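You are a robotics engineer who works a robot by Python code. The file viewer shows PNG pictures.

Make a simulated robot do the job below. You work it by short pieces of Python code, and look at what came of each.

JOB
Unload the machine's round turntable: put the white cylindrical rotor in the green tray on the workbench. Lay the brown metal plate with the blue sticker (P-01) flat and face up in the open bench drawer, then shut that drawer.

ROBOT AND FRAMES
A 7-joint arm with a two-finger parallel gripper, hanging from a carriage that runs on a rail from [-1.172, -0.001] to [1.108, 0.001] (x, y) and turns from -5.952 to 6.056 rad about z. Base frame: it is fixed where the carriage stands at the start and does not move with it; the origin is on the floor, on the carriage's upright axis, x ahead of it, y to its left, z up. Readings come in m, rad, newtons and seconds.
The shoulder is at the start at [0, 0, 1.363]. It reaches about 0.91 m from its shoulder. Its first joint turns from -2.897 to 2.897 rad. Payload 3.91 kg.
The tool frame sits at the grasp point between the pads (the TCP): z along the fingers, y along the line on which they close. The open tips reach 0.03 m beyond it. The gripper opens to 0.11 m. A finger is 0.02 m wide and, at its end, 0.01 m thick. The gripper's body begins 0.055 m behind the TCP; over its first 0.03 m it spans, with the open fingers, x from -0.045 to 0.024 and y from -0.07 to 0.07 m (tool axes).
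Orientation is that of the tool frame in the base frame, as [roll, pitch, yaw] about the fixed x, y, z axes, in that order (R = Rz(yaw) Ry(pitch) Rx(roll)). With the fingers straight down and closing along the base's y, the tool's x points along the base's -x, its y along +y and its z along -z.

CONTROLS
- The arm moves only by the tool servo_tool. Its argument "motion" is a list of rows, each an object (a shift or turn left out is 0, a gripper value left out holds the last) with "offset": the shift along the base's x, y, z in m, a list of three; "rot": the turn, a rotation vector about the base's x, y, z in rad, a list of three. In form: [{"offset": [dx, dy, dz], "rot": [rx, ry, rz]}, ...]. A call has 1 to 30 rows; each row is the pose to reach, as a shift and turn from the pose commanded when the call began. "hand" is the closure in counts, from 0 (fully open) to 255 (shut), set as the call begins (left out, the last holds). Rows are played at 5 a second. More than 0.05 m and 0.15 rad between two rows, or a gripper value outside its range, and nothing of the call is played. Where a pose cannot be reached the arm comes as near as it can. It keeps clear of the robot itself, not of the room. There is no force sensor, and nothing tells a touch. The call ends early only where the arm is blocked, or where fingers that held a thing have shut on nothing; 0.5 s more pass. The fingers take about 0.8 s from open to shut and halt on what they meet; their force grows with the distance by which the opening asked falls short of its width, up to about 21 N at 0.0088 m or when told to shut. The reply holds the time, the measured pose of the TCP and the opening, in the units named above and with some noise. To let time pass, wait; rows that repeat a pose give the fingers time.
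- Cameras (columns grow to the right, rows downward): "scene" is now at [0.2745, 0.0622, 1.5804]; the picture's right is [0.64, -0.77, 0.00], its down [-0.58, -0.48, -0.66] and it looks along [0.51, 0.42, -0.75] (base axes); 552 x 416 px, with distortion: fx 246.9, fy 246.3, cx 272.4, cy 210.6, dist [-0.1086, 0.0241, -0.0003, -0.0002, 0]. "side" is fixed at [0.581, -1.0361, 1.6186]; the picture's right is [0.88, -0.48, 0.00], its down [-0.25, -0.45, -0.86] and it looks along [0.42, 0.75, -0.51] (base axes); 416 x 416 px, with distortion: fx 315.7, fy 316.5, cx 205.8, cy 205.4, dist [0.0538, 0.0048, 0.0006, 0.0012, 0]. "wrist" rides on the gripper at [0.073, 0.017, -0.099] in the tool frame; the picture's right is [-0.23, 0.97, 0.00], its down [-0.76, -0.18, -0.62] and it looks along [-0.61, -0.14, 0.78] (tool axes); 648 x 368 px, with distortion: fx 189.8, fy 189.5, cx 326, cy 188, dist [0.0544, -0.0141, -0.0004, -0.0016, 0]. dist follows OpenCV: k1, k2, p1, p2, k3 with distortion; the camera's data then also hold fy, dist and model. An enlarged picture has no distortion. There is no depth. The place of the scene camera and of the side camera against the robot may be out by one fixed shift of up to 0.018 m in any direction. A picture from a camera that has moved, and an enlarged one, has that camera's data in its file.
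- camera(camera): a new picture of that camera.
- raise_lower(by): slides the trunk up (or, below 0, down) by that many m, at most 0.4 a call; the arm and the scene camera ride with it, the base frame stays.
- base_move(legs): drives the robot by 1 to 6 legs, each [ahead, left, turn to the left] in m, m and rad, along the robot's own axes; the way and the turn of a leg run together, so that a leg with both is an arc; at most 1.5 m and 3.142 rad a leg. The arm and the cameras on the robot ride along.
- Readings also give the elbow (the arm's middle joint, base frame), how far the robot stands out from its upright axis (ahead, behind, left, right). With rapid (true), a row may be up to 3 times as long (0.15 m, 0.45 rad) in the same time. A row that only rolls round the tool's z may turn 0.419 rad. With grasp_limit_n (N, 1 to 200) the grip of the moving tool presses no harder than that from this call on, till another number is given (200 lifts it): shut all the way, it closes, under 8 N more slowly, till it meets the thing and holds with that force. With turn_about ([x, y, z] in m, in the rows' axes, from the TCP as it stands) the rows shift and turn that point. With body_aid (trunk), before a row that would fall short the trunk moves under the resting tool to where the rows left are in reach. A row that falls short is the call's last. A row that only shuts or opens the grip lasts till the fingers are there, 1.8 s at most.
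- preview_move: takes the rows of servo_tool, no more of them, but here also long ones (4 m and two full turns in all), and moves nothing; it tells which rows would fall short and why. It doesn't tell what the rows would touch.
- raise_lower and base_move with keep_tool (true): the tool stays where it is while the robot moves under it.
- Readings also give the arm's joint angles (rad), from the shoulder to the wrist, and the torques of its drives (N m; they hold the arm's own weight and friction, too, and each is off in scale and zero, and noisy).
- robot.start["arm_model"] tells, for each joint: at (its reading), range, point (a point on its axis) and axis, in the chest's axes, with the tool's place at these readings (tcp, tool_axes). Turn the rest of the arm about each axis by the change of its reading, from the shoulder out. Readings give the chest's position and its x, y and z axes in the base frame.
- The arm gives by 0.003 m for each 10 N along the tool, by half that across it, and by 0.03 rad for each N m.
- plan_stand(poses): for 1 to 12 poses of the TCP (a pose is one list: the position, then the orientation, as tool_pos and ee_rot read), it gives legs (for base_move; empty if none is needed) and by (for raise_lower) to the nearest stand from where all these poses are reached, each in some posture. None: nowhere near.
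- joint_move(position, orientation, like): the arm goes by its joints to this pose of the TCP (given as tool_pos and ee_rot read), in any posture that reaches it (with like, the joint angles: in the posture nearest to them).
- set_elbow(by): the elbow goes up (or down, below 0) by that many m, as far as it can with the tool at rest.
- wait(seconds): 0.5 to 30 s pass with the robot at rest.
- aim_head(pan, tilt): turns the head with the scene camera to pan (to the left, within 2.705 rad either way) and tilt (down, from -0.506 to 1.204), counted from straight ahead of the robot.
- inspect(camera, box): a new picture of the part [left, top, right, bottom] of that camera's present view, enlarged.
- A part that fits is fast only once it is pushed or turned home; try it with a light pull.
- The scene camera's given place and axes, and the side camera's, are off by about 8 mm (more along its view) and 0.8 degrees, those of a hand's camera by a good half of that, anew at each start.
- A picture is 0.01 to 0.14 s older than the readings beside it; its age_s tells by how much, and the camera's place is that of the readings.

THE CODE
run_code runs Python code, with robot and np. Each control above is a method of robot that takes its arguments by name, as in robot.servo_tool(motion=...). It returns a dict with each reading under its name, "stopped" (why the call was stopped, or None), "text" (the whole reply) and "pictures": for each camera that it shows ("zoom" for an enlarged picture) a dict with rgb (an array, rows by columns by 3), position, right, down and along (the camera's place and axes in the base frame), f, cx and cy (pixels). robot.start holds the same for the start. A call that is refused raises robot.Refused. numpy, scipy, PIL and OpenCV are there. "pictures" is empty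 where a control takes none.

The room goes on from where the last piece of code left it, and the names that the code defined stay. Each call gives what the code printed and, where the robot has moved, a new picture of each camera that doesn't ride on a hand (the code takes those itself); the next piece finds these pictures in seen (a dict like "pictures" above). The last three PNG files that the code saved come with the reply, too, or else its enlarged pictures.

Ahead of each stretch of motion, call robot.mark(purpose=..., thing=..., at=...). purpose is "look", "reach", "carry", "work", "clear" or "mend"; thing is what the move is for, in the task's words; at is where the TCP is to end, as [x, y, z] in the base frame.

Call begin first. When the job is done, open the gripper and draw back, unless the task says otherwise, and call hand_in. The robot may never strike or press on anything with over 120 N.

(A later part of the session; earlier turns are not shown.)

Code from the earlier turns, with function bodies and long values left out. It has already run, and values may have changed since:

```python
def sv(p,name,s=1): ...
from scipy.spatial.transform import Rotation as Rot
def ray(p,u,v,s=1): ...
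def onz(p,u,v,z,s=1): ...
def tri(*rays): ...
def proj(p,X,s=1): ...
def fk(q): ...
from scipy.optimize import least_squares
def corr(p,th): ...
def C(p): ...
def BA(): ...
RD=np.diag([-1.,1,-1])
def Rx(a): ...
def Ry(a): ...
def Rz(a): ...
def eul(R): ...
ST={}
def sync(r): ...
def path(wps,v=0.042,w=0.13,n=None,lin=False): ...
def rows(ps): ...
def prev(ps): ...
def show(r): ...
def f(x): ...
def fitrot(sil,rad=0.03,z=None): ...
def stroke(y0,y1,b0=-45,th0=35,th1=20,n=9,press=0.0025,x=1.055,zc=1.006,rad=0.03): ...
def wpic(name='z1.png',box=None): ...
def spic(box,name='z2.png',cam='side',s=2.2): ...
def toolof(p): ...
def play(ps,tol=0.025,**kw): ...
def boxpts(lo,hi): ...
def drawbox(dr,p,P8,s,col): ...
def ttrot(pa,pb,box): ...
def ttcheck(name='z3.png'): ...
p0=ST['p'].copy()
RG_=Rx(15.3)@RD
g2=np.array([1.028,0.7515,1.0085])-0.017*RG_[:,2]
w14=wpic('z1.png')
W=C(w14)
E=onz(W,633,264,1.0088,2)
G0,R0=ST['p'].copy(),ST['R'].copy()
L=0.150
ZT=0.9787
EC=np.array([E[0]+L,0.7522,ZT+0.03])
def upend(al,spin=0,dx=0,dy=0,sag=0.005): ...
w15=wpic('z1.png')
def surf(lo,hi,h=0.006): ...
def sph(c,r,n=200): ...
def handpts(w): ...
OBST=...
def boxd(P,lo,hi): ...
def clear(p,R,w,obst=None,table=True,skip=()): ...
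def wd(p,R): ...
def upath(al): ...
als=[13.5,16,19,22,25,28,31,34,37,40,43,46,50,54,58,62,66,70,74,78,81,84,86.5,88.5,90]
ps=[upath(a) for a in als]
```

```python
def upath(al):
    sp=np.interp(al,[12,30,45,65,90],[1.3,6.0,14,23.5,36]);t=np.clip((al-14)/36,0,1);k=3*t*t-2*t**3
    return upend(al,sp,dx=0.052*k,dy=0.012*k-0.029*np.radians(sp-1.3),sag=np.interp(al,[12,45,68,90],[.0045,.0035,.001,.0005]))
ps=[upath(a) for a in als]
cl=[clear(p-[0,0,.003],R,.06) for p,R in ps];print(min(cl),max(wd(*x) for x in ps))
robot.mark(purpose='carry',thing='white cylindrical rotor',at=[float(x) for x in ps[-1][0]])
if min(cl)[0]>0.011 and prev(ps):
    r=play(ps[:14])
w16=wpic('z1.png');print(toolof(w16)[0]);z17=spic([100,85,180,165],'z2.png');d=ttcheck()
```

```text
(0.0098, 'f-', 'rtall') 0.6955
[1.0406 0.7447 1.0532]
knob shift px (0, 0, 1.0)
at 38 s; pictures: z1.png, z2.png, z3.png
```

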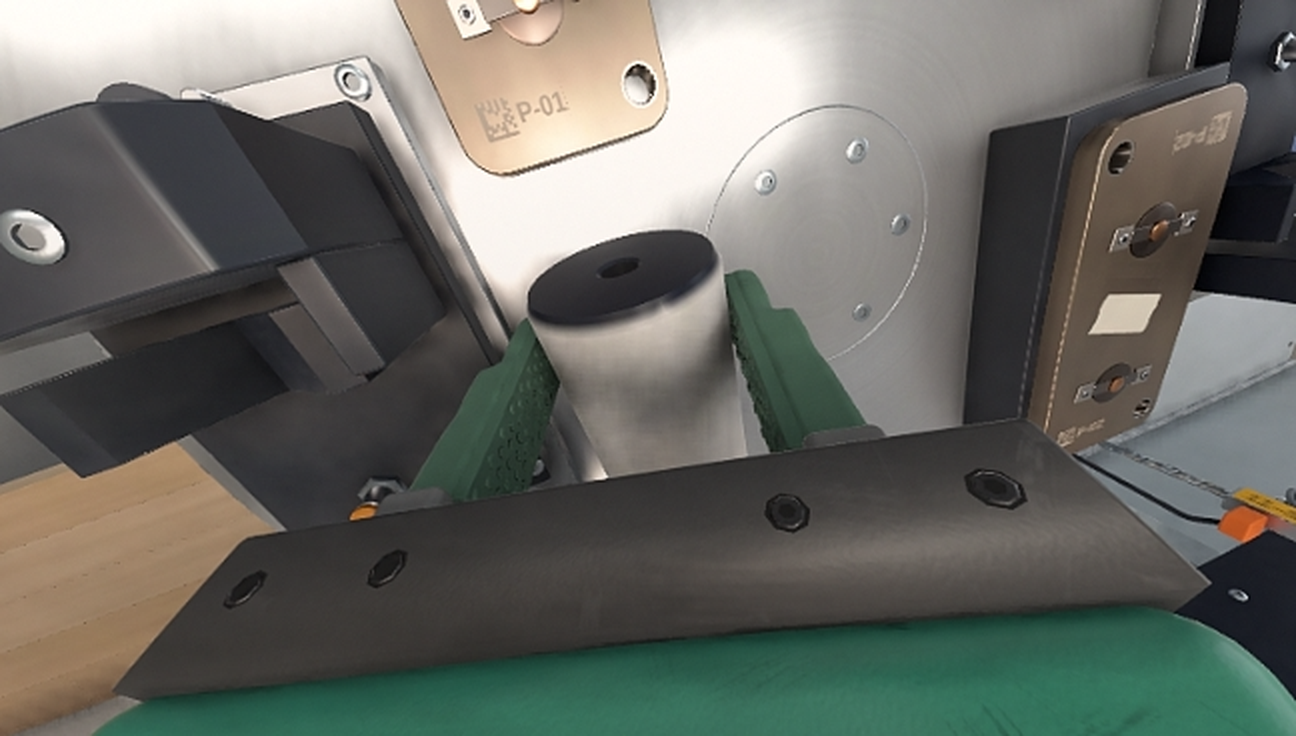

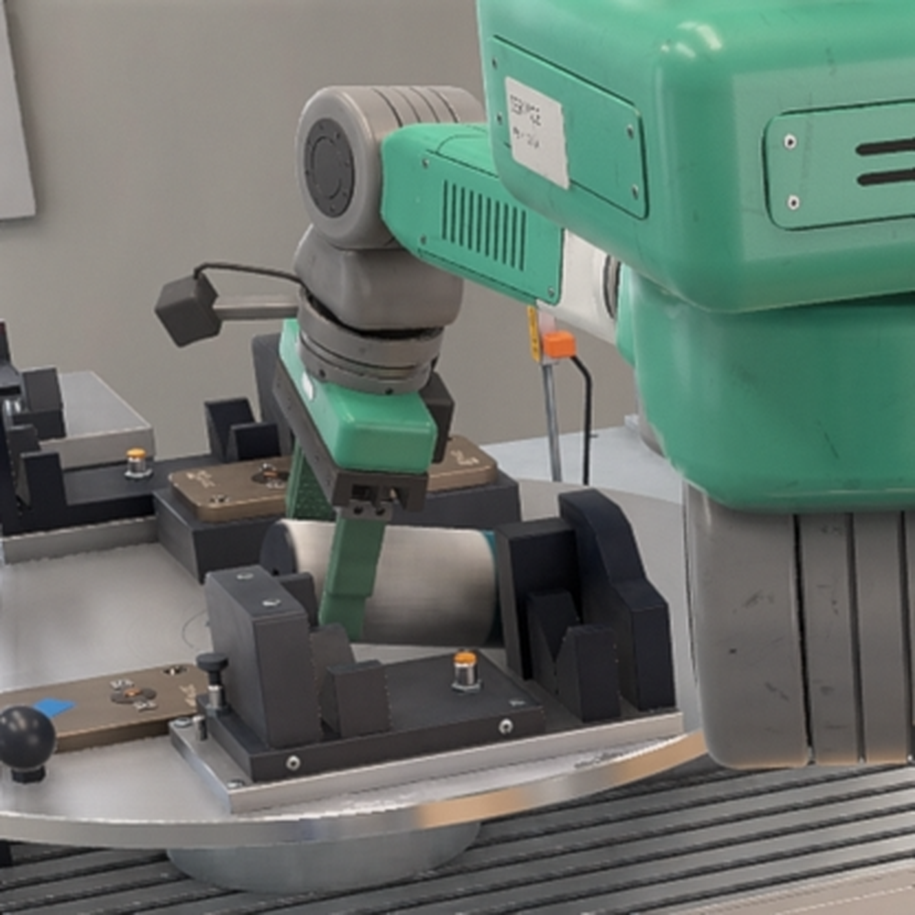

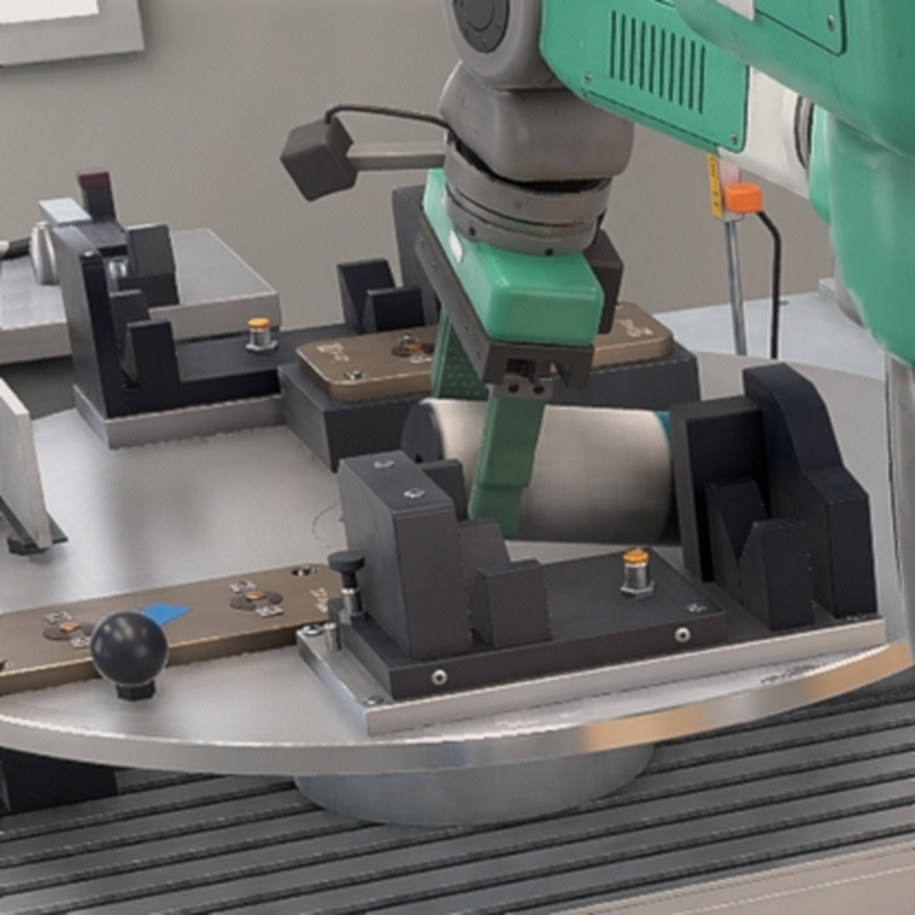

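```python
if prev(ps): r=play(ps[:14])
w16=wpic('z1.png');print(toolof(w16)[0]);z17=spic([100,85,180,165],'z2.png');d=ttcheck('t.jpg')
```

```text
preview: every row is in reach
stopped None | t 40.8 pos [1.1655, 0.7405, 1.1105] rot [2.586, -0.957, 3.113] w 0.0596 
 q [-0.908, 1.361, -1.007, 0.588, 1.944, -1.206, 1.58] tau [3.48, 33.71, 9.66, 3.4, 1.56, 1.8, -0.47] 
 elbow [1.2117, 0.2951, 1.192] chest [1.0186, -0.001, 1.2468]
  joints allow a turn about the tool's z of : [1.396, -4.538]
 err [-0.0018 -0.0051  0.0017] [-0.0175  0.0148 -0.0039]
[1.1657 0.7423 1.1112]
knob shift px (0, 0, 1.0)
at 41 s; pictures: scene, side, z1.png, z2.png
```

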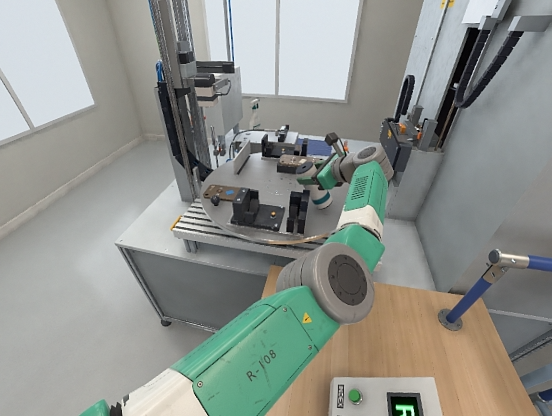

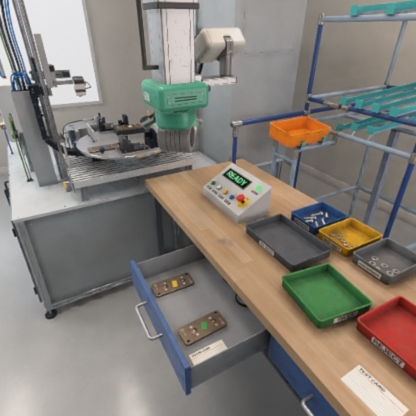

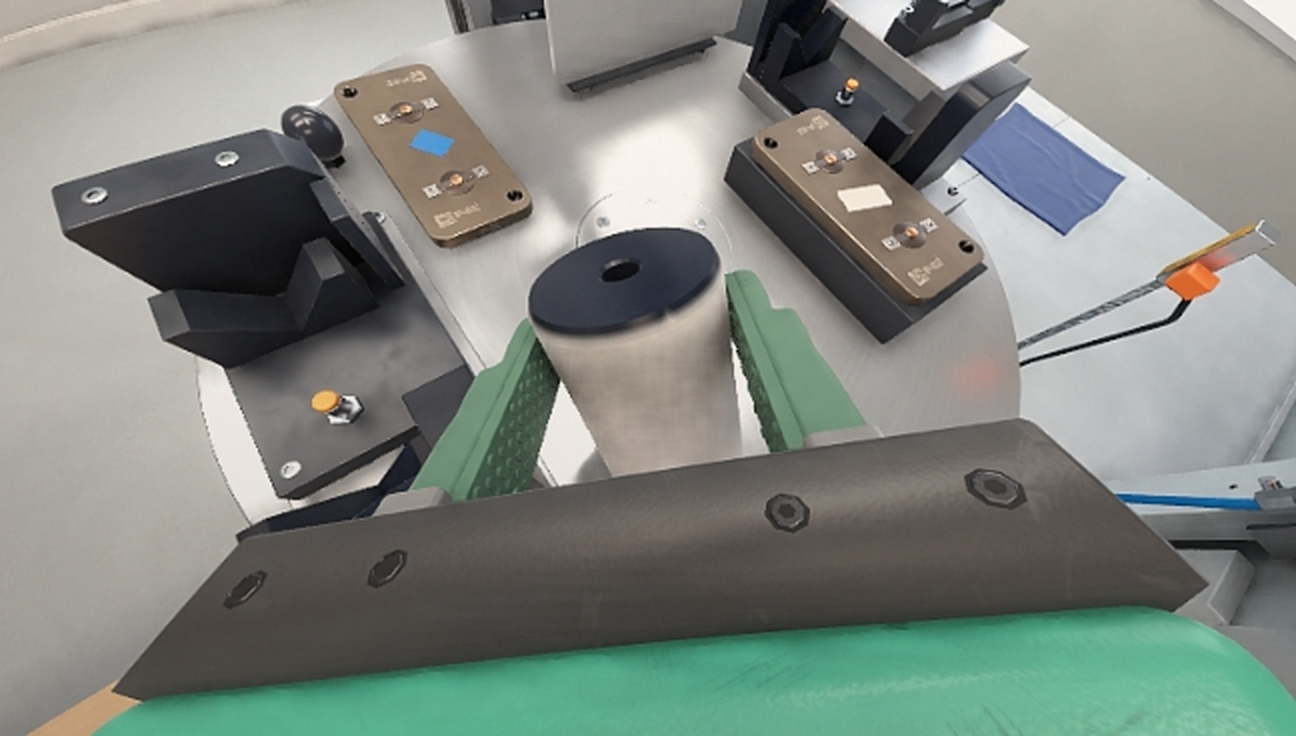

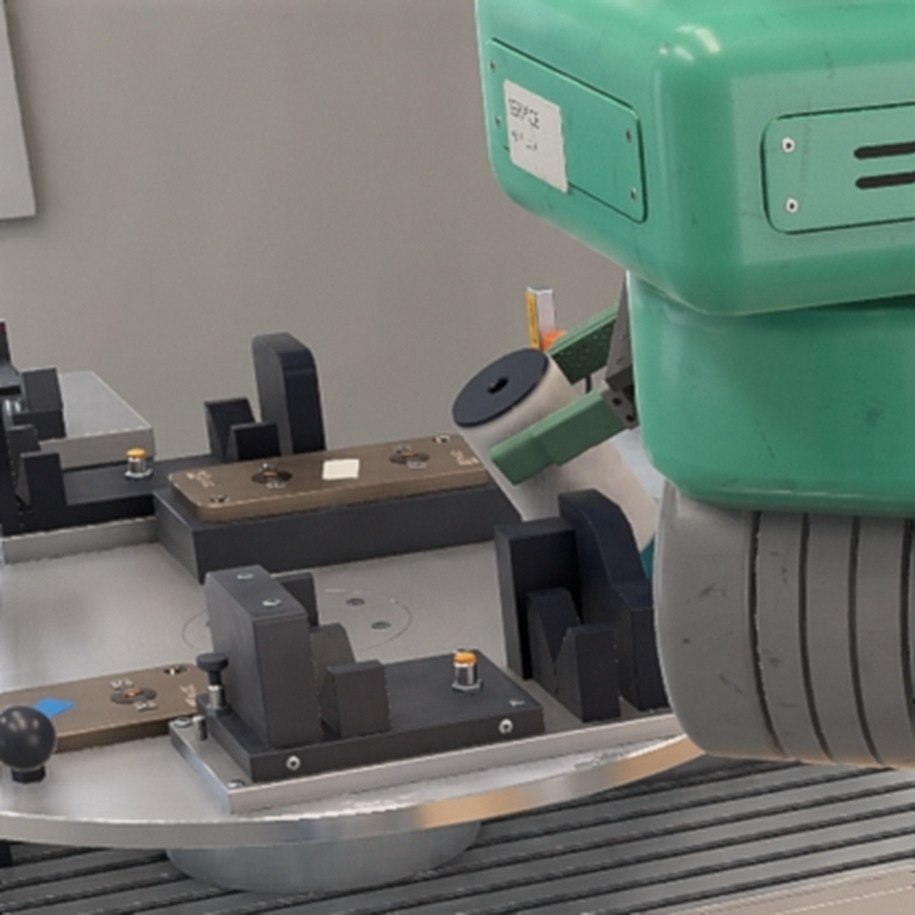

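```python
b1=spic([275,150,367,219],'z2.png','scene',2)
w16z=wpic('z1.png',box=[200,100,450,241])
```

```text
at 41 s; pictures: z2.png, z1.png
```

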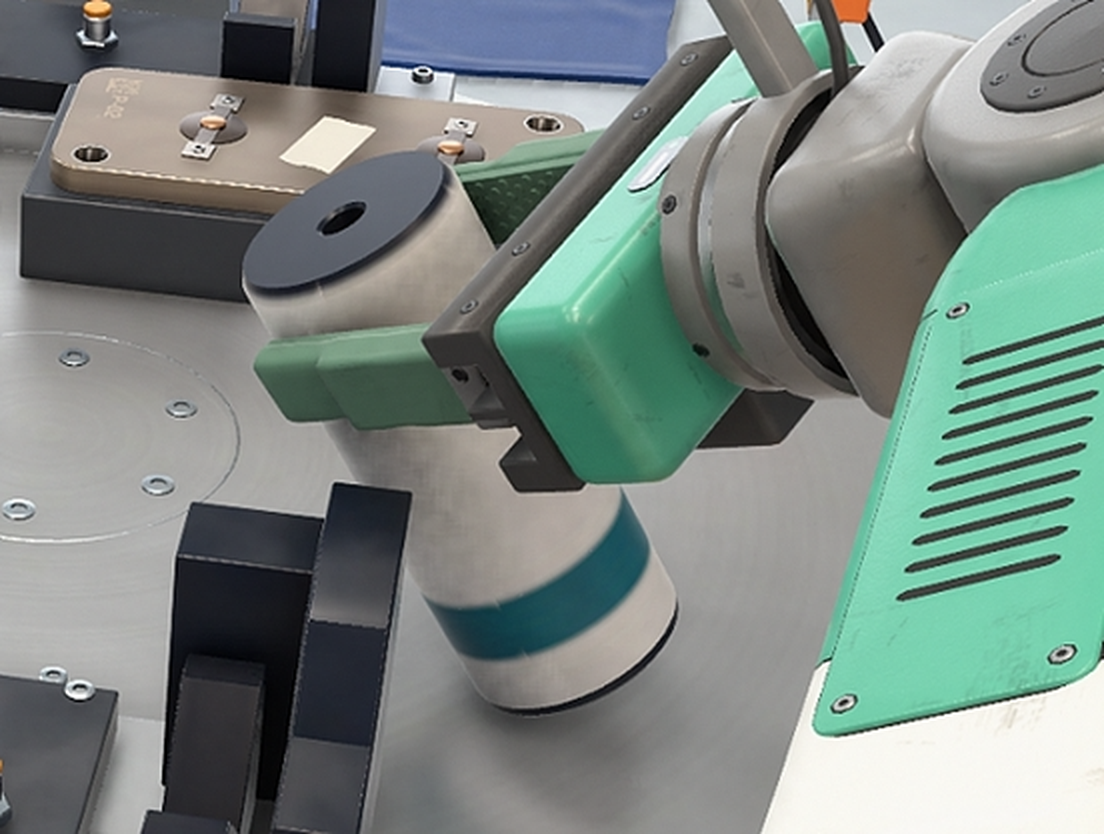

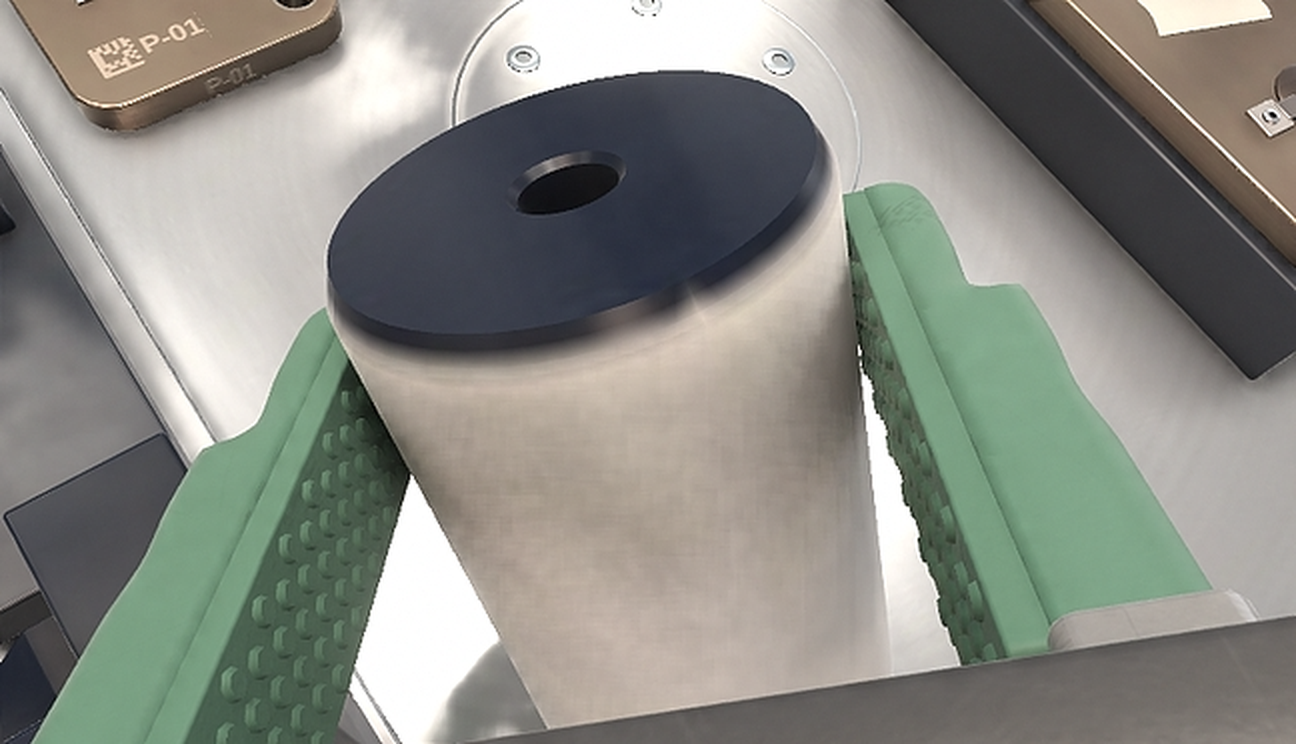

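```python
def fitax(sil,holes,top0,ax0):
    def un(x):
        a=x[3:]/np.linalg.norm(x[3:]);return x[:3],a
    def f(x):
        c,a=un(x);out=[(np.linalg.norm(x[3:])-1)*.01]
        for p in sil:
            o,d=ray(C(p[0]),*p[1:]);n=np.cross(a,d);n/=np.linalg.norm(n);out.append((abs((c-o)@n)-.03)*(1 if p[0]['cam']=='wrist' else .3))
        for p in holes:
            o,d=ray(C(p[0]),*p[1:]);out+=list(np.cross(c-o,d)*(1 if p[0]['cam']=='wrist' else .3))
        if not holes: out.append((c-top0)@a*.1)
        return out
    s=least_squares(f,np.r_[top0,ax0]);print('res',s.fun.round(4));return un(s.x)
top,ax=fitax([(w16z,345,350,2),(w16z,548,727,2),(w16z,842,190,2),(w16z,890,670,2),(b1,268,330,2),(b1,478,693,2),(b1,492,245,2),(b1,674,598,2)],[(w16z,567,183,2),(b1,340,218,2),(z17,498,385,2.2)],[1.14,.75,1.12],[-.5,0,.86])
tp,tR=toolof(w16z)
print('top',top,'axis',ax,'incl',np.degrees(np.arcsin(ax[2])),'in tool',tR.T@(top-tp),tR.T@ax)
foot=top-L*ax;dn=np.array([0,0,-1.])+ax[2]*ax;dn/=np.linalg.norm(dn);Fc=foot+0.029*dn;print('foot',foot,'contact',Fc)
```

```text
res [-0.      0.0002 -0.      0.0002 -0.      0.     -0.0002 -0.0001 -0.0001
  0.0002  0.0002 -0.     -0.0004 -0.0001 -0.0001 -0.0003  0.     -0.0002]
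top [1.1386 0.754  1.1186] axis [-0.5139 -0.0228  0.8575] incl 59.04103126251549 in tool [ 0.0219 -0.0002  0.0212] [ 0.9964  0.0091 -0.0838]
foot [1.2157 0.7574 0.99  ] contact [1.1908 0.7563 0.9751]
at 41 s; pictures: none, as the robot has not moved
```

```python
L=0.147
foot=top-L*ax;Fc=foot+0.028*dn
k=np.cross(ax,[0,0,1.]);ang=np.arcsin(np.linalg.norm(k));k/=np.linalg.norm(k)
dp=ST['p']-tp;dR=Rot.from_matrix(ST['R']@tR.T).as_rotvec()
ps=[]
for t in [0.05,0.15,0.27,0.39,0.51,0.62,0.72,0.81,0.88,0.94,0.98,1.0]:
    sp=np.radians(19)*t;M1=Rot.from_rotvec(-ax*sp).as_matrix();M2=Rot.from_rotvec(k*ang*t).as_matrix()
    p=Fc+M2@(foot+M1@(tp-foot)-Fc)+[0,-0.028*sp,0];b=max(0,1-2*t)
    ps.append((p+dp*b,Rot.from_rotvec(dR*b).as_matrix()@M2@M1@tR))
print([wd(*x) for x in ps],min(clear(p,R,.06) for p,R in ps),ps[-1])
robot.mark(purpose='carry',thing='white cylindrical rotor',at=[float(x) for x in ps[-1][0]])
if prev(ps): r=play(ps)
b2=spic([285,150,377,219],'z2.png','scene',2)
w17z=wpic('z1.png',box=[200,100,450,241])
```

```text
[0.6952, 0.6931, 0.6906, 0.688, 0.6854, 0.6835, 0.6817, 0.6801, 0.6789, 0.6777, 0.677, 0.6766] (0.0142, 'f-', 'rtall') (array([1.2327, 0.7305, 1.1051]), array([[-0.0592,  0.7843, -0.6177],
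       [ 0.0602,  0.6204,  0.782 ],
       [ 0.9964,  0.0091, -0.0838]]))
preview: every row is in reach
stopped None | t 43.6 pos [1.2324, 0.728, 1.1047] rot [3.098, -1.482, 2.278] w 0.0596 
 q [-0.735, 1.107, -0.859, 0.815, 2.124, -0.941, 1.778] tau [0.36, 31.67, 10.49, 8.87, 3.0, 0.13, -0.09] 
 elbow [1.2469, 0.2396, 1.1091] chest [1.0198, -0.0011, 1.2472]
  joints allow a turn about the tool's z of : [1.396, -4.712]
 err [-0.0003 -0.0025 -0.0004] [-0.0069  0.0012 -0.0055]
at 44 s; pictures: scene, side, z2.png, z1.png
```

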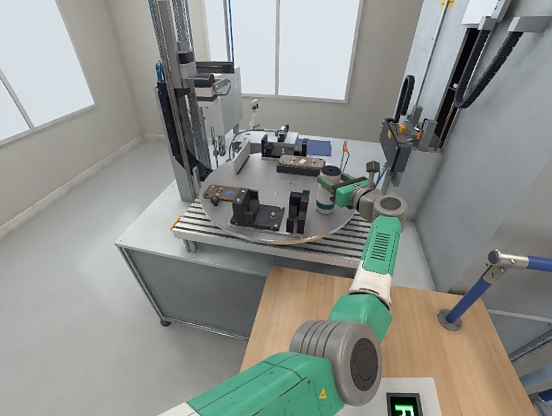

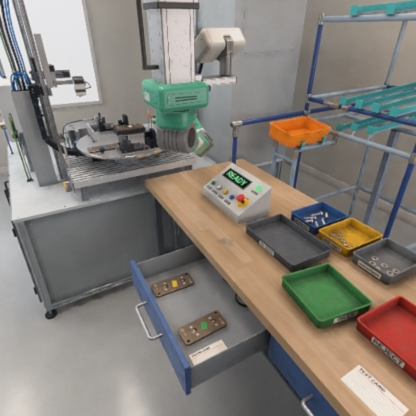

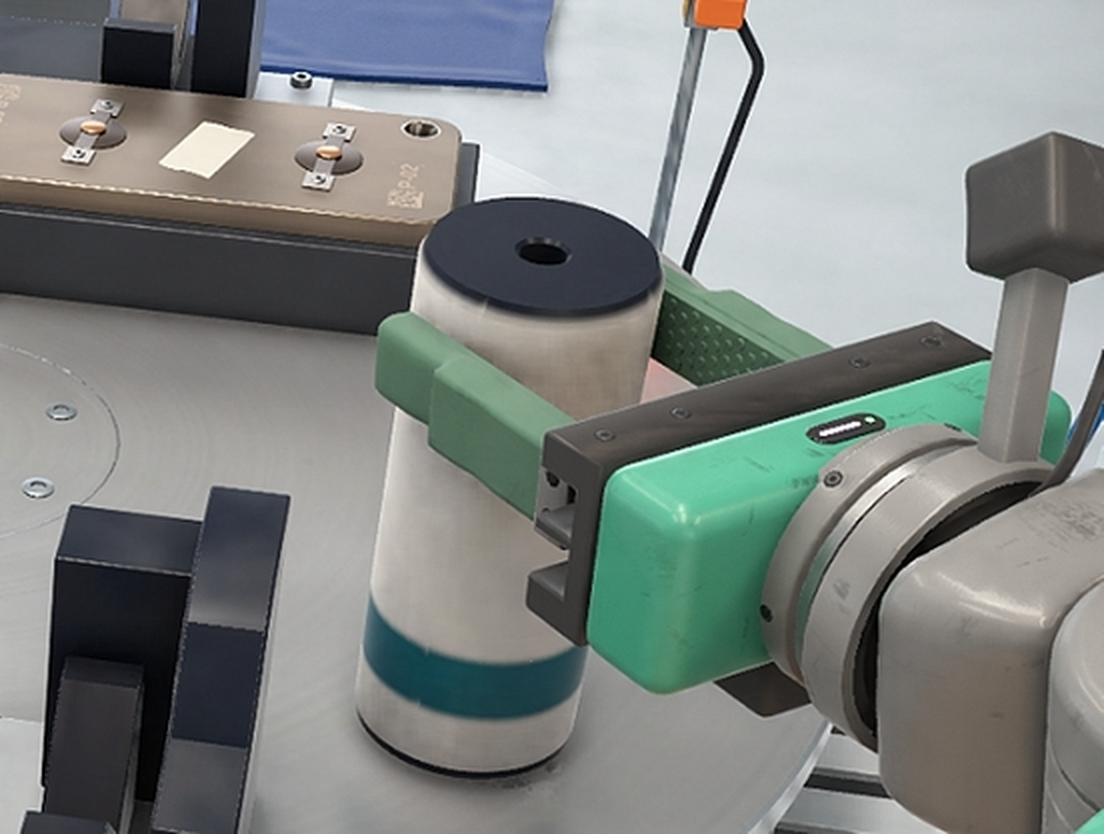

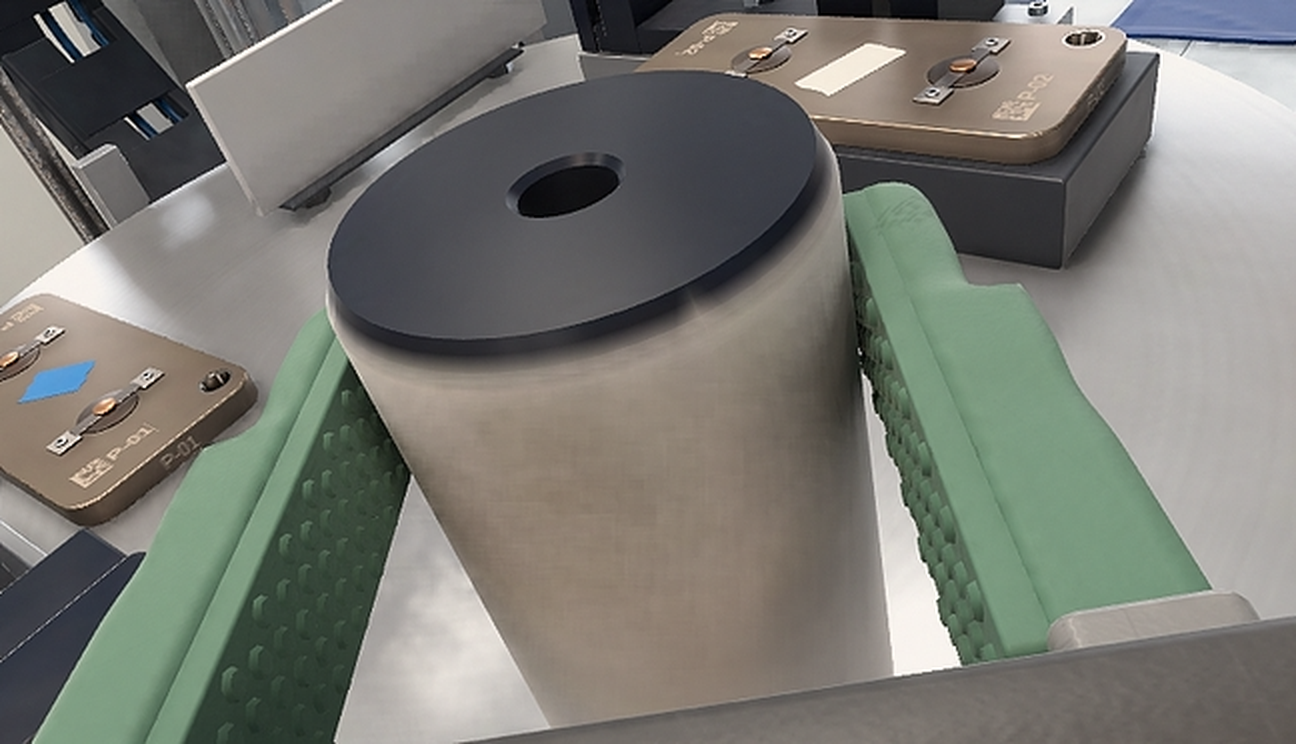

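```python
top,ax=fitax([(w17z,345,350,2),(w17z,549,727,2),(w17z,842,190,2),(w17z,893,670,2),(b2,413,300,2),(b2,357,705,2),(b2,657,330,2),(b2,574,725,2)],[(w17z,567,185,2),(b2,543,251,2)],[1.22,.75,1.12],[0,0,1.])
tp,tR=toolof(w17z)
print('top',top,'axis',ax,'in tool',tR.T@(top-tp),tR.T@ax,tp,ST['p'])
def Rh(az,pitch,roll=0):
    # tool pointing at azimuth az, pitched down by pitch, camera up; then tipped by roll about the level forward axis
    B=np.array([[0,0,1.],[0,-1,0],[1,0,0]])
    return Rz(az)@Rx(roll)@Ry(pitch)@B
S=np.array([top[0],top[1],ZT])-0.07*np.array([ax[0],ax[1],0])
def cradle(S,az,pitch,roll,h=0.0735,depth=-0.022,lift=0):
    R0=Rh(az,pitch);p0=S+[0,0,h]-depth*R0[:,2]
    piv=S+0.028*(Rz(az)@np.array([0,-1.,0]))*np.sign(roll)
    M=Rz(az)@Rx(roll)@Rz(-az)
    return piv+M@(p0-piv)+[0,0,lift],M@R0
for az in (105,110,115):
    print(az,[(wd(*cradle(S,az,6,ro)),clear(*cradle(S,az,6,ro),.072 if ro==0 else .06)) for ro in (0,30,55)])
```

```text
res [ 0.      0.     -0.0001 -0.     -0.0002 -0.0001 -0.0002  0.0002 -0.
  0.0001  0.0001 -0.     -0.0004  0.      0.    ]
top [1.2195 0.7475 1.1247] axis [-0.0045  0.0058  1.    ] in tool [ 0.022  -0.0001  0.0205] [ 0.9968  0.0046 -0.0803] [1.2335 0.73   1.1046] [1.2327 0.7305 1.1051]
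105 [(0.6478, (0.0049, 'body', 'rtall')), (0.6785, (0.032, 'body', 'table')), (0.7081, (0.0123, 'body', 'table'))]
110 [(0.6579, (0.0079, 'body', 'rtall')), (0.6923, (0.032, 'body', 'table')), (0.7243, (0.0075, 'body', 'table'))]
115 [(0.6692, (0.0122, 'body', 'rtall')), (0.7068, (0.032, 'body', 'table')), (0.741, (0.0075, 'body', 'table'))]
at 44 s; pictures: none, as the robot has not moved
```

```python
S=np.array([1.2197,0.7473,0.978])
ps=[]
for t in [0.08,0.22,0.4,0.58,0.76,0.91,1]:
    ps.append(cradle(S,128.3+(113-128.3)*t,5,0,h=0.125+(0.068-0.125)*t,depth=0.0215+(-0.019-0.0215)*t))
print(min(clear(p,R,.072) for p,R in ps),ps[0][0]-ST['p'])
robot.mark(purpose='reach',thing='white cylindrical rotor',at=[float(x) for x in ps[-1][0]])
if prev(ps):
    r=play([(ST['p'],ST['R'])],hand=88)
    r=play(ps)
b3=spic([285,150,377,219],'z2.png','scene',2)
w18=wpic('z1.png')
```

```text
(0.0113, 'body', 'rtall') [-0.002   0.0023 -0.0051]
preview: every row is in reach
stopped None | t 44.4 pos [1.2319, 0.7286, 1.1052] rot [3.002, -1.485, 2.379] w 0.0717 
 q [-0.738, 1.107, -0.853, 0.81, 2.126, -0.946, 1.766] tau [1.81, 24.57, 6.43, 4.18, 1.07, -0.15, 0.11] 
 elbow [1.2446, 0.2409, 1.1112] chest [1.0188, 0.0006, 1.2472]
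  joints allow a turn about the tool's z of : [1.396, -4.712]
 err [-0.0008 -0.0019  0.0001] [ 0.001  -0.0028 -0.0002]
stopped None | t 46.2 pos [1.2114, 0.7624, 1.0427] rot [-3.137, -1.483, 1.971] w 0.0717 
 q [-0.785, 0.974, -0.878, 0.899, 1.998, -0.571, 1.829] tau [2.08, 23.85, 6.17, 5.27, 0.67, 0.05, 0.2] 
 elbow [1.2187, 0.2373, 1.066] chest [1.0188, 0.0005, 1.2471]
  joints allow a turn about the tool's z of : [1.571, -4.887]
 err [-0.0009 -0.0023 -0.0016] [-0.0006  0.0002  0.0034]
at 46 s; pictures: scene, side, z2.png, z1.png
```

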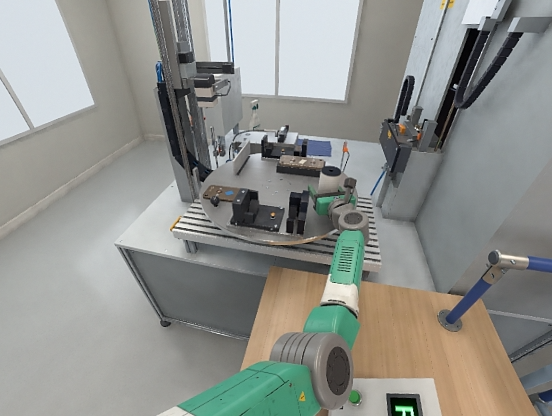

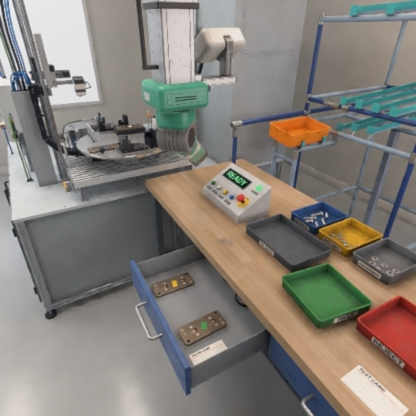

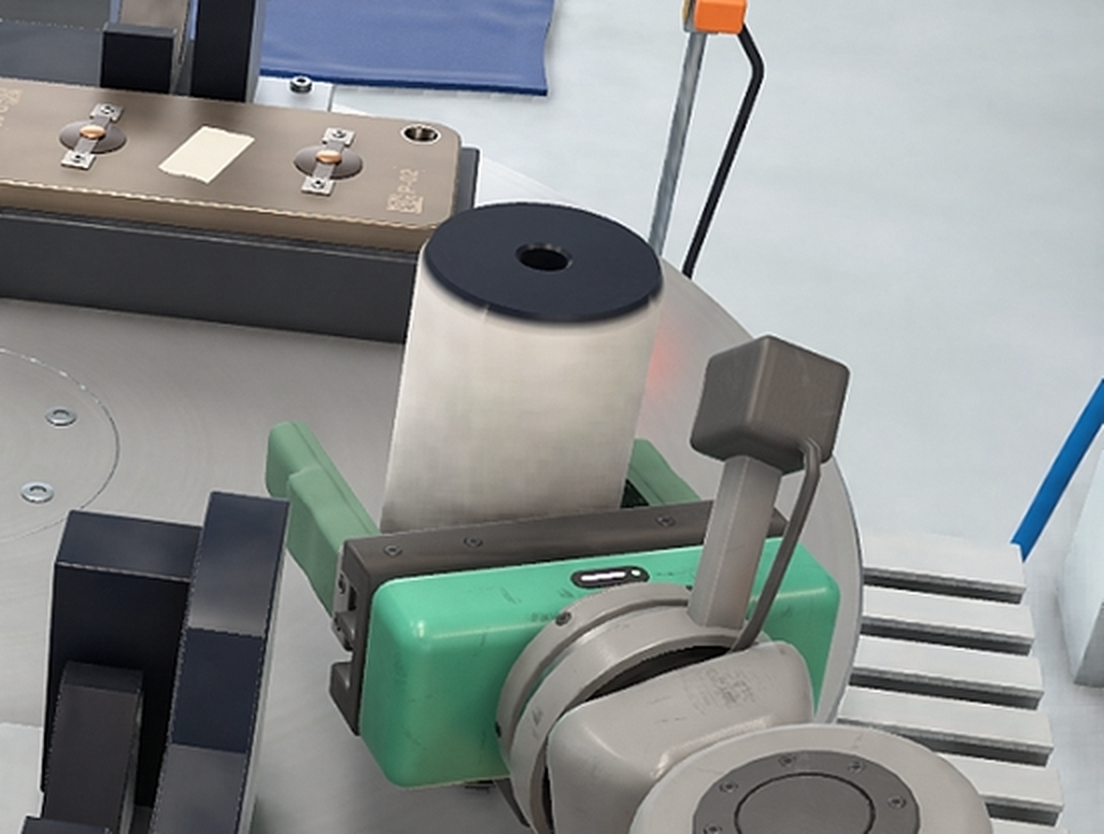

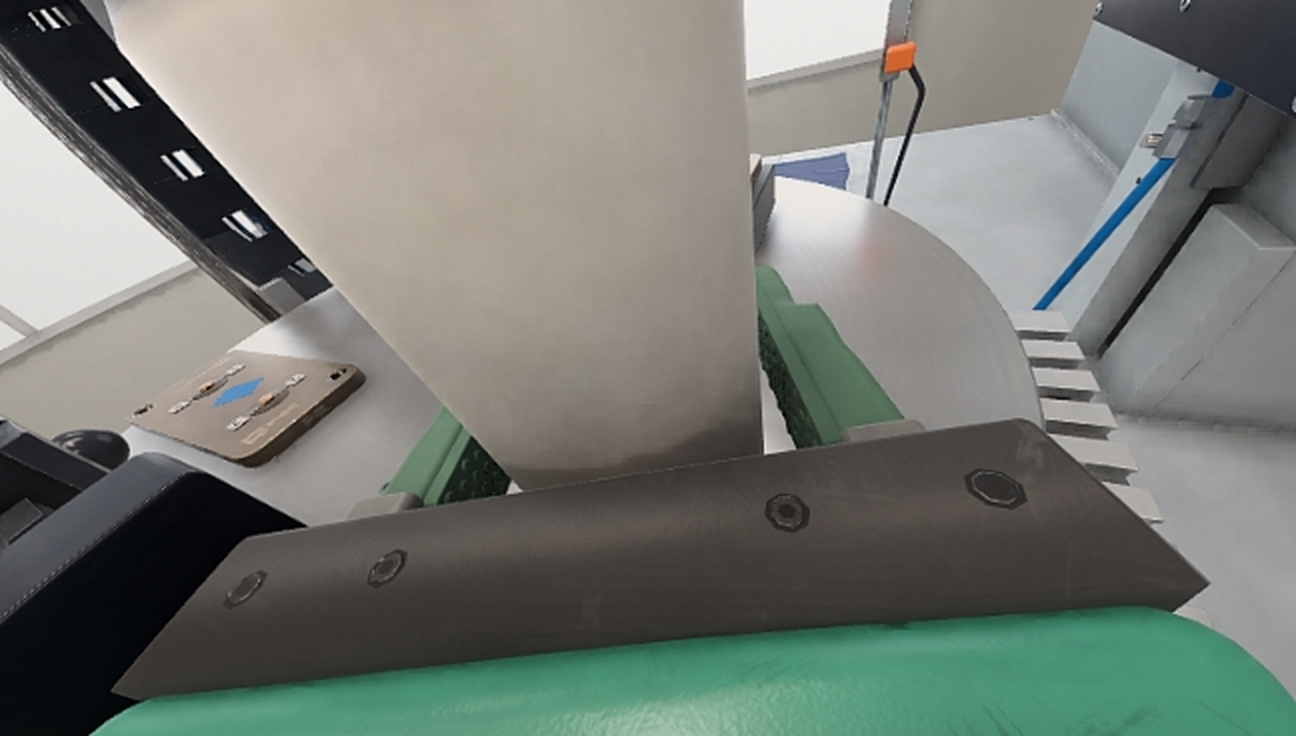

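```python
r=robot.set_elbow(by=0.14);show(r);ST['r']=r
r=play([(ST['p'],ST['R'])],hand=255)
w19=wpic('z1.png');tp,tR=toolof(w19);print(tp,ST['p'],Rot.from_matrix(tR@ST['R'].T).as_rotvec())
b3=spic([285,150,377,219],'z2.png','scene',2)
```

```text
stopped None | t 47.4 pos [1.2117, 0.7625, 1.0428] rot [-3.134, -1.486, 1.968] w 0.0717 
 q [-0.681, 1.169, -1.388, 0.902, 2.752, -0.412, 1.494] tau [2.01, 24.57, 8.59, 2.19, 0.55, -0.47, 0.18] 
 elbow [1.2524, 0.2356, 1.1156] chest [1.0198, 0.0005, 1.2461]
  out of reach, approached as far as the arm can : row 1
stopped None | t 48.3 pos [1.2118, 0.7625, 1.043] rot [-3.136, -1.485, 1.971] w 0.06 
 q [-0.681, 1.169, -1.384, 0.902, 2.749, -0.414, 1.496] tau [1.71, 23.69, 8.97, 1.78, 0.56, -0.41, 0.05] 
 elbow [1.2524, 0.2356, 1.1156] chest [1.0197, 0.0005, 1.2462]
  joints allow a turn about the tool's z of : [1.571, -4.887]
 err [-0.0005 -0.0022 -0.0013] [0.0012 0.001  0.0043]
[1.2116 0.7652 1.0437] [1.2123 0.7647 1.0443] [ 0.0017 -0.0001  0.0037]
at 48 s; pictures: scene, side, z1.png, z2.png
```

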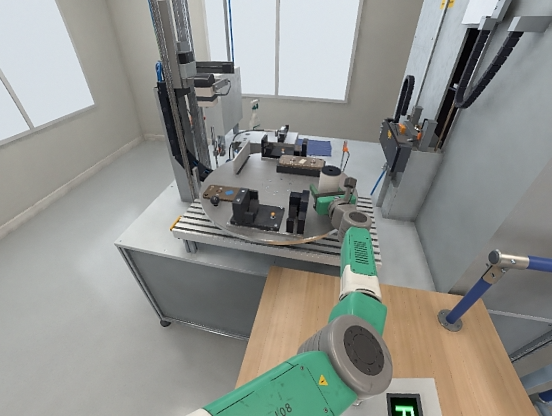

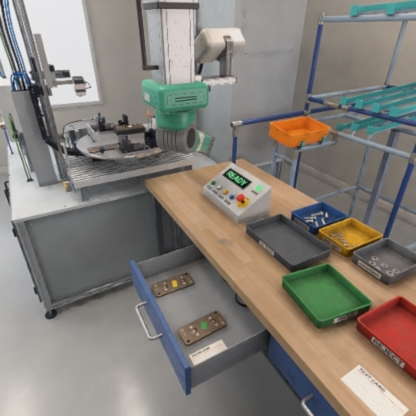

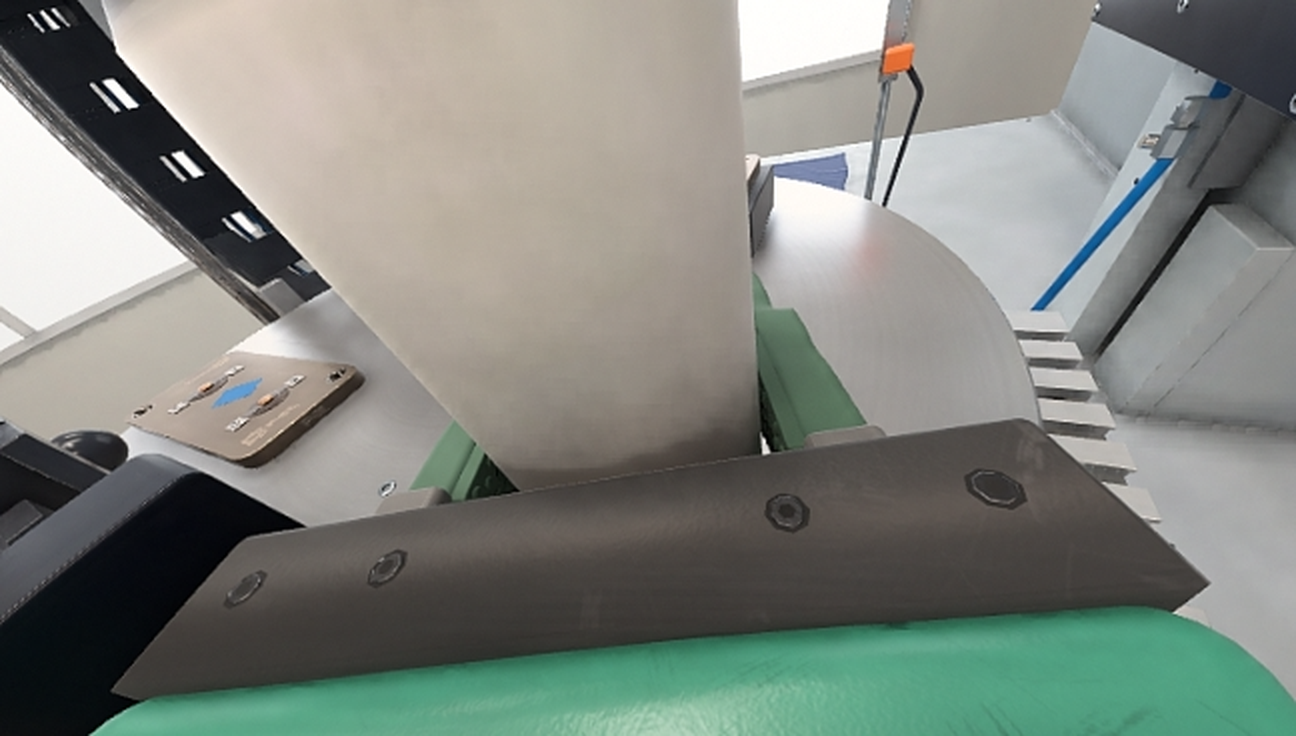

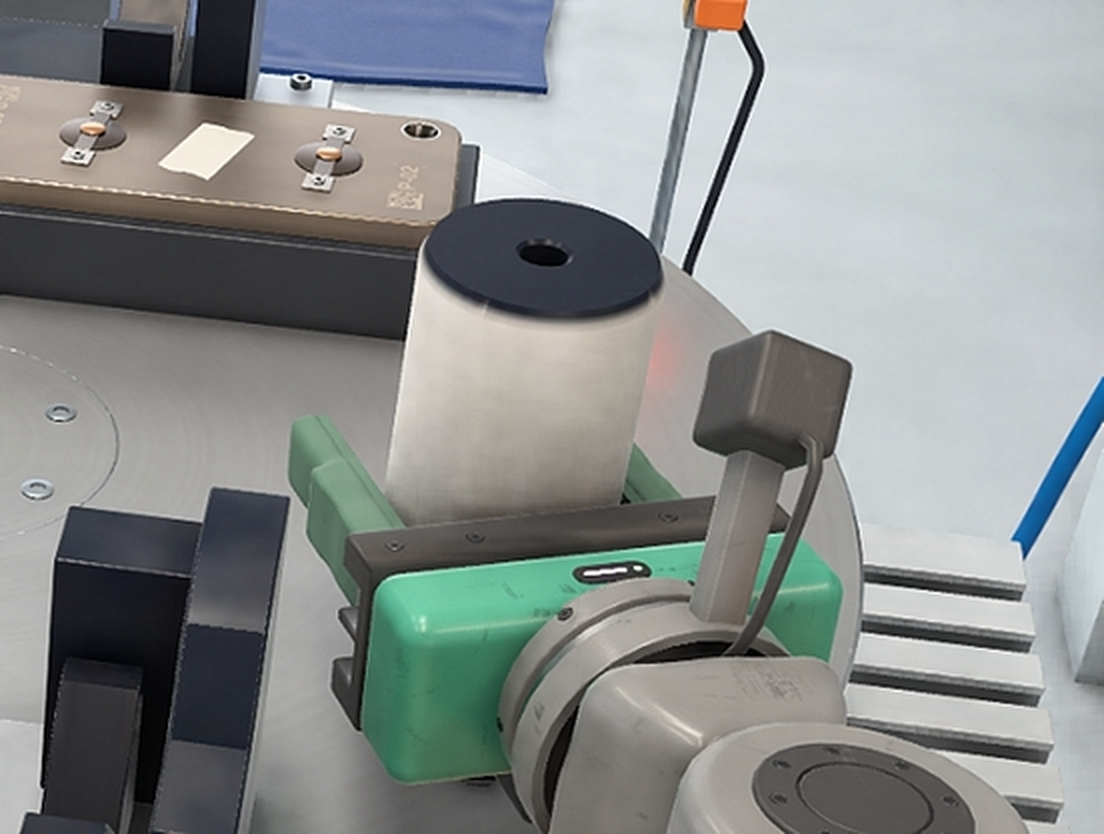

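```python
GP,GR=ST['p'].copy(),ST['R'].copy()
back=GP-0.112*GR[:,2]+[0,0,0.025]
ps=path([(back,GR)],v=0.035)
print(min(clear(p,R,.078) for p,R in ps))
robot.mark(purpose='mend',thing='white cylindrical rotor',at=[float(x) for x in back])
if prev(ps):
    r=play([(ST['p'],ST['R'])],hand=74)
    r=play(ps)
q=np.array(r['joint angles']);qf=q+[0,0,0,0,-np.pi,0,-np.pi];qf[5]*=-1
ch=np.array(r['chest position']);CA=np.array(r['chest axes']).T
def fkw(q):
    p,R,pts=fk(q);return ch+CA@p,CA@R,ch+pts@CA.T
O2=dict(OBST);O2['rotor']=((1.195,.722,.97),(1.245,.772,1.126))
for t in np.linspace(0,1,9):
    p,R,_=fkw(q+(qf-q)*t);print(p,clear(p,R,.078,O2))
print(qf)
```

```text
(0.0115, 'f-', 'rtall')
preview: every row is in reach
stopped None | t 48.9 pos [1.2118, 0.7625, 1.043] rot [-3.137, -1.484, 1.968] w 0.0779 
 q [-0.681, 1.169, -1.384, 0.902, 2.749, -0.414, 1.496] tau [1.99, 23.78, 8.63, 1.91, 0.61, -0.43, 0.12] 
 elbow [1.2524, 0.2356, 1.1156] chest [1.0197, 0.0005, 1.2462]
  joints allow a turn about the tool's z of : [1.571, -4.887]
 err [-0.0005 -0.0022 -0.0013] [0.0003 0.0006 0.0004]
stopped None | t 50.4 pos [1.2557, 0.6583, 1.0801] rot [3.135, -1.485, 1.977] w 0.0779 
 q [-0.283, 1.159, -1.477, 1.389, 2.423, -0.344, 1.855] tau [1.73, 20.97, 10.98, 1.79, 0.59, -0.07, 0.12] 
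 elbow [1.3238, 0.1237, 1.1102] chest [1.0194, 0.0008, 1.2474]
  joints allow a turn about the tool's z of : [1.396, -5.061]
 err [-0.0002 -0.0037  0.001 ] [ 0.0016  0.0001 -0.0018]
[1.2541 0.6599 1.0792] (0.0278, 'f-', 'rtall')
[1.2795 0.6671 1.0663] (0.0376, 'f-', 'rotor')
[1.3031 0.6725 1.0686] (0.0449, 'f+', 'rotor')
[1.3176 0.6757 1.0822] (0.0337, 'f+', 'rotor')
[1.3193 0.6763 1.0997] (0.0305, 'f+', 'rotor')
[1.3081 0.6746 1.1133] (0.0278, 'f+', 'rotor')
[1.2886 0.6709 1.1161] (0.0335, 'f+', 'rotor')
[1.2678 0.6658 1.1046] (0.0382, 'f-', 'rotor')
[1.2542 0.6599 1.0793] (0.0278, 'f-', 'rtall')
[-0.283   1.159  -1.477   1.389  -0.7186  0.344  -1.2866]
at 50 s; pictures: scene, side
```

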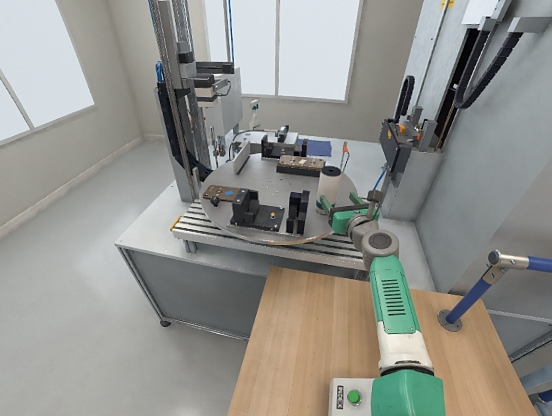

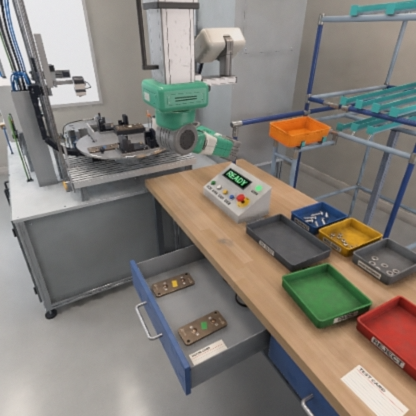

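```python
def ik(p,R,qs,ez=None,wq=0.002):
    def f(q):
        P,Q,pts=fkw(q);o=np.r_[P-p,0.3*Rot.from_matrix(Q@R.T).as_rotvec(),wq*(q-qs)]
        return o if ez is None else np.r_[o,0.2*(pts[3][2]-ez)]
    s=least_squares(f,qs);return s.x
qg=ik(ST['p'],ST['R'],qf,ez=1.19);print(qg)
cl=[clear(*fkw(q+(qg-q)*t)[:2],.078,O2) for t in np.linspace(0,1,25)];print(min(cl))
if min(cl)[0]>0.018:
    r=robot.joint_move(position=[float(x) for x in ST['p']],orientation=[float(x) for x in eul(ST['R'])],like=[float(x) for x in qg]);show(r);ST['r']=r
    w19=wpic('z1.png');tp,tR=toolof(w19);print(tp,ST['p'],Rot.from_matrix(tR@ST['R'].T).as_rotvec())
```

```text
[-0.3087  1.4251 -1.8024  1.3747  0.435   0.3106 -2.1529]
(0.0203, 'f+', 'rotor')
stopped None | t 54.8 pos [1.2559, 0.6621, 1.0784] rot [3.112, -1.478, 1.995] w 0.0779 
 q [-0.304, 1.401, -1.773, 1.377, 0.33, 0.293, -2.075] tau [2.19, 20.81, 11.11, -1.0, 0.4, 0.31, 0.23] 
 elbow [1.3456, 0.14, 1.1778] chest [1.0195, 0.0008, 1.2471]
[1.2572 0.6636 1.0793] [1.2559 0.662  1.0791] [-0.0026 -0.0032 -0.0038]
at 55 s; pictures: scene, side, z1.png
```

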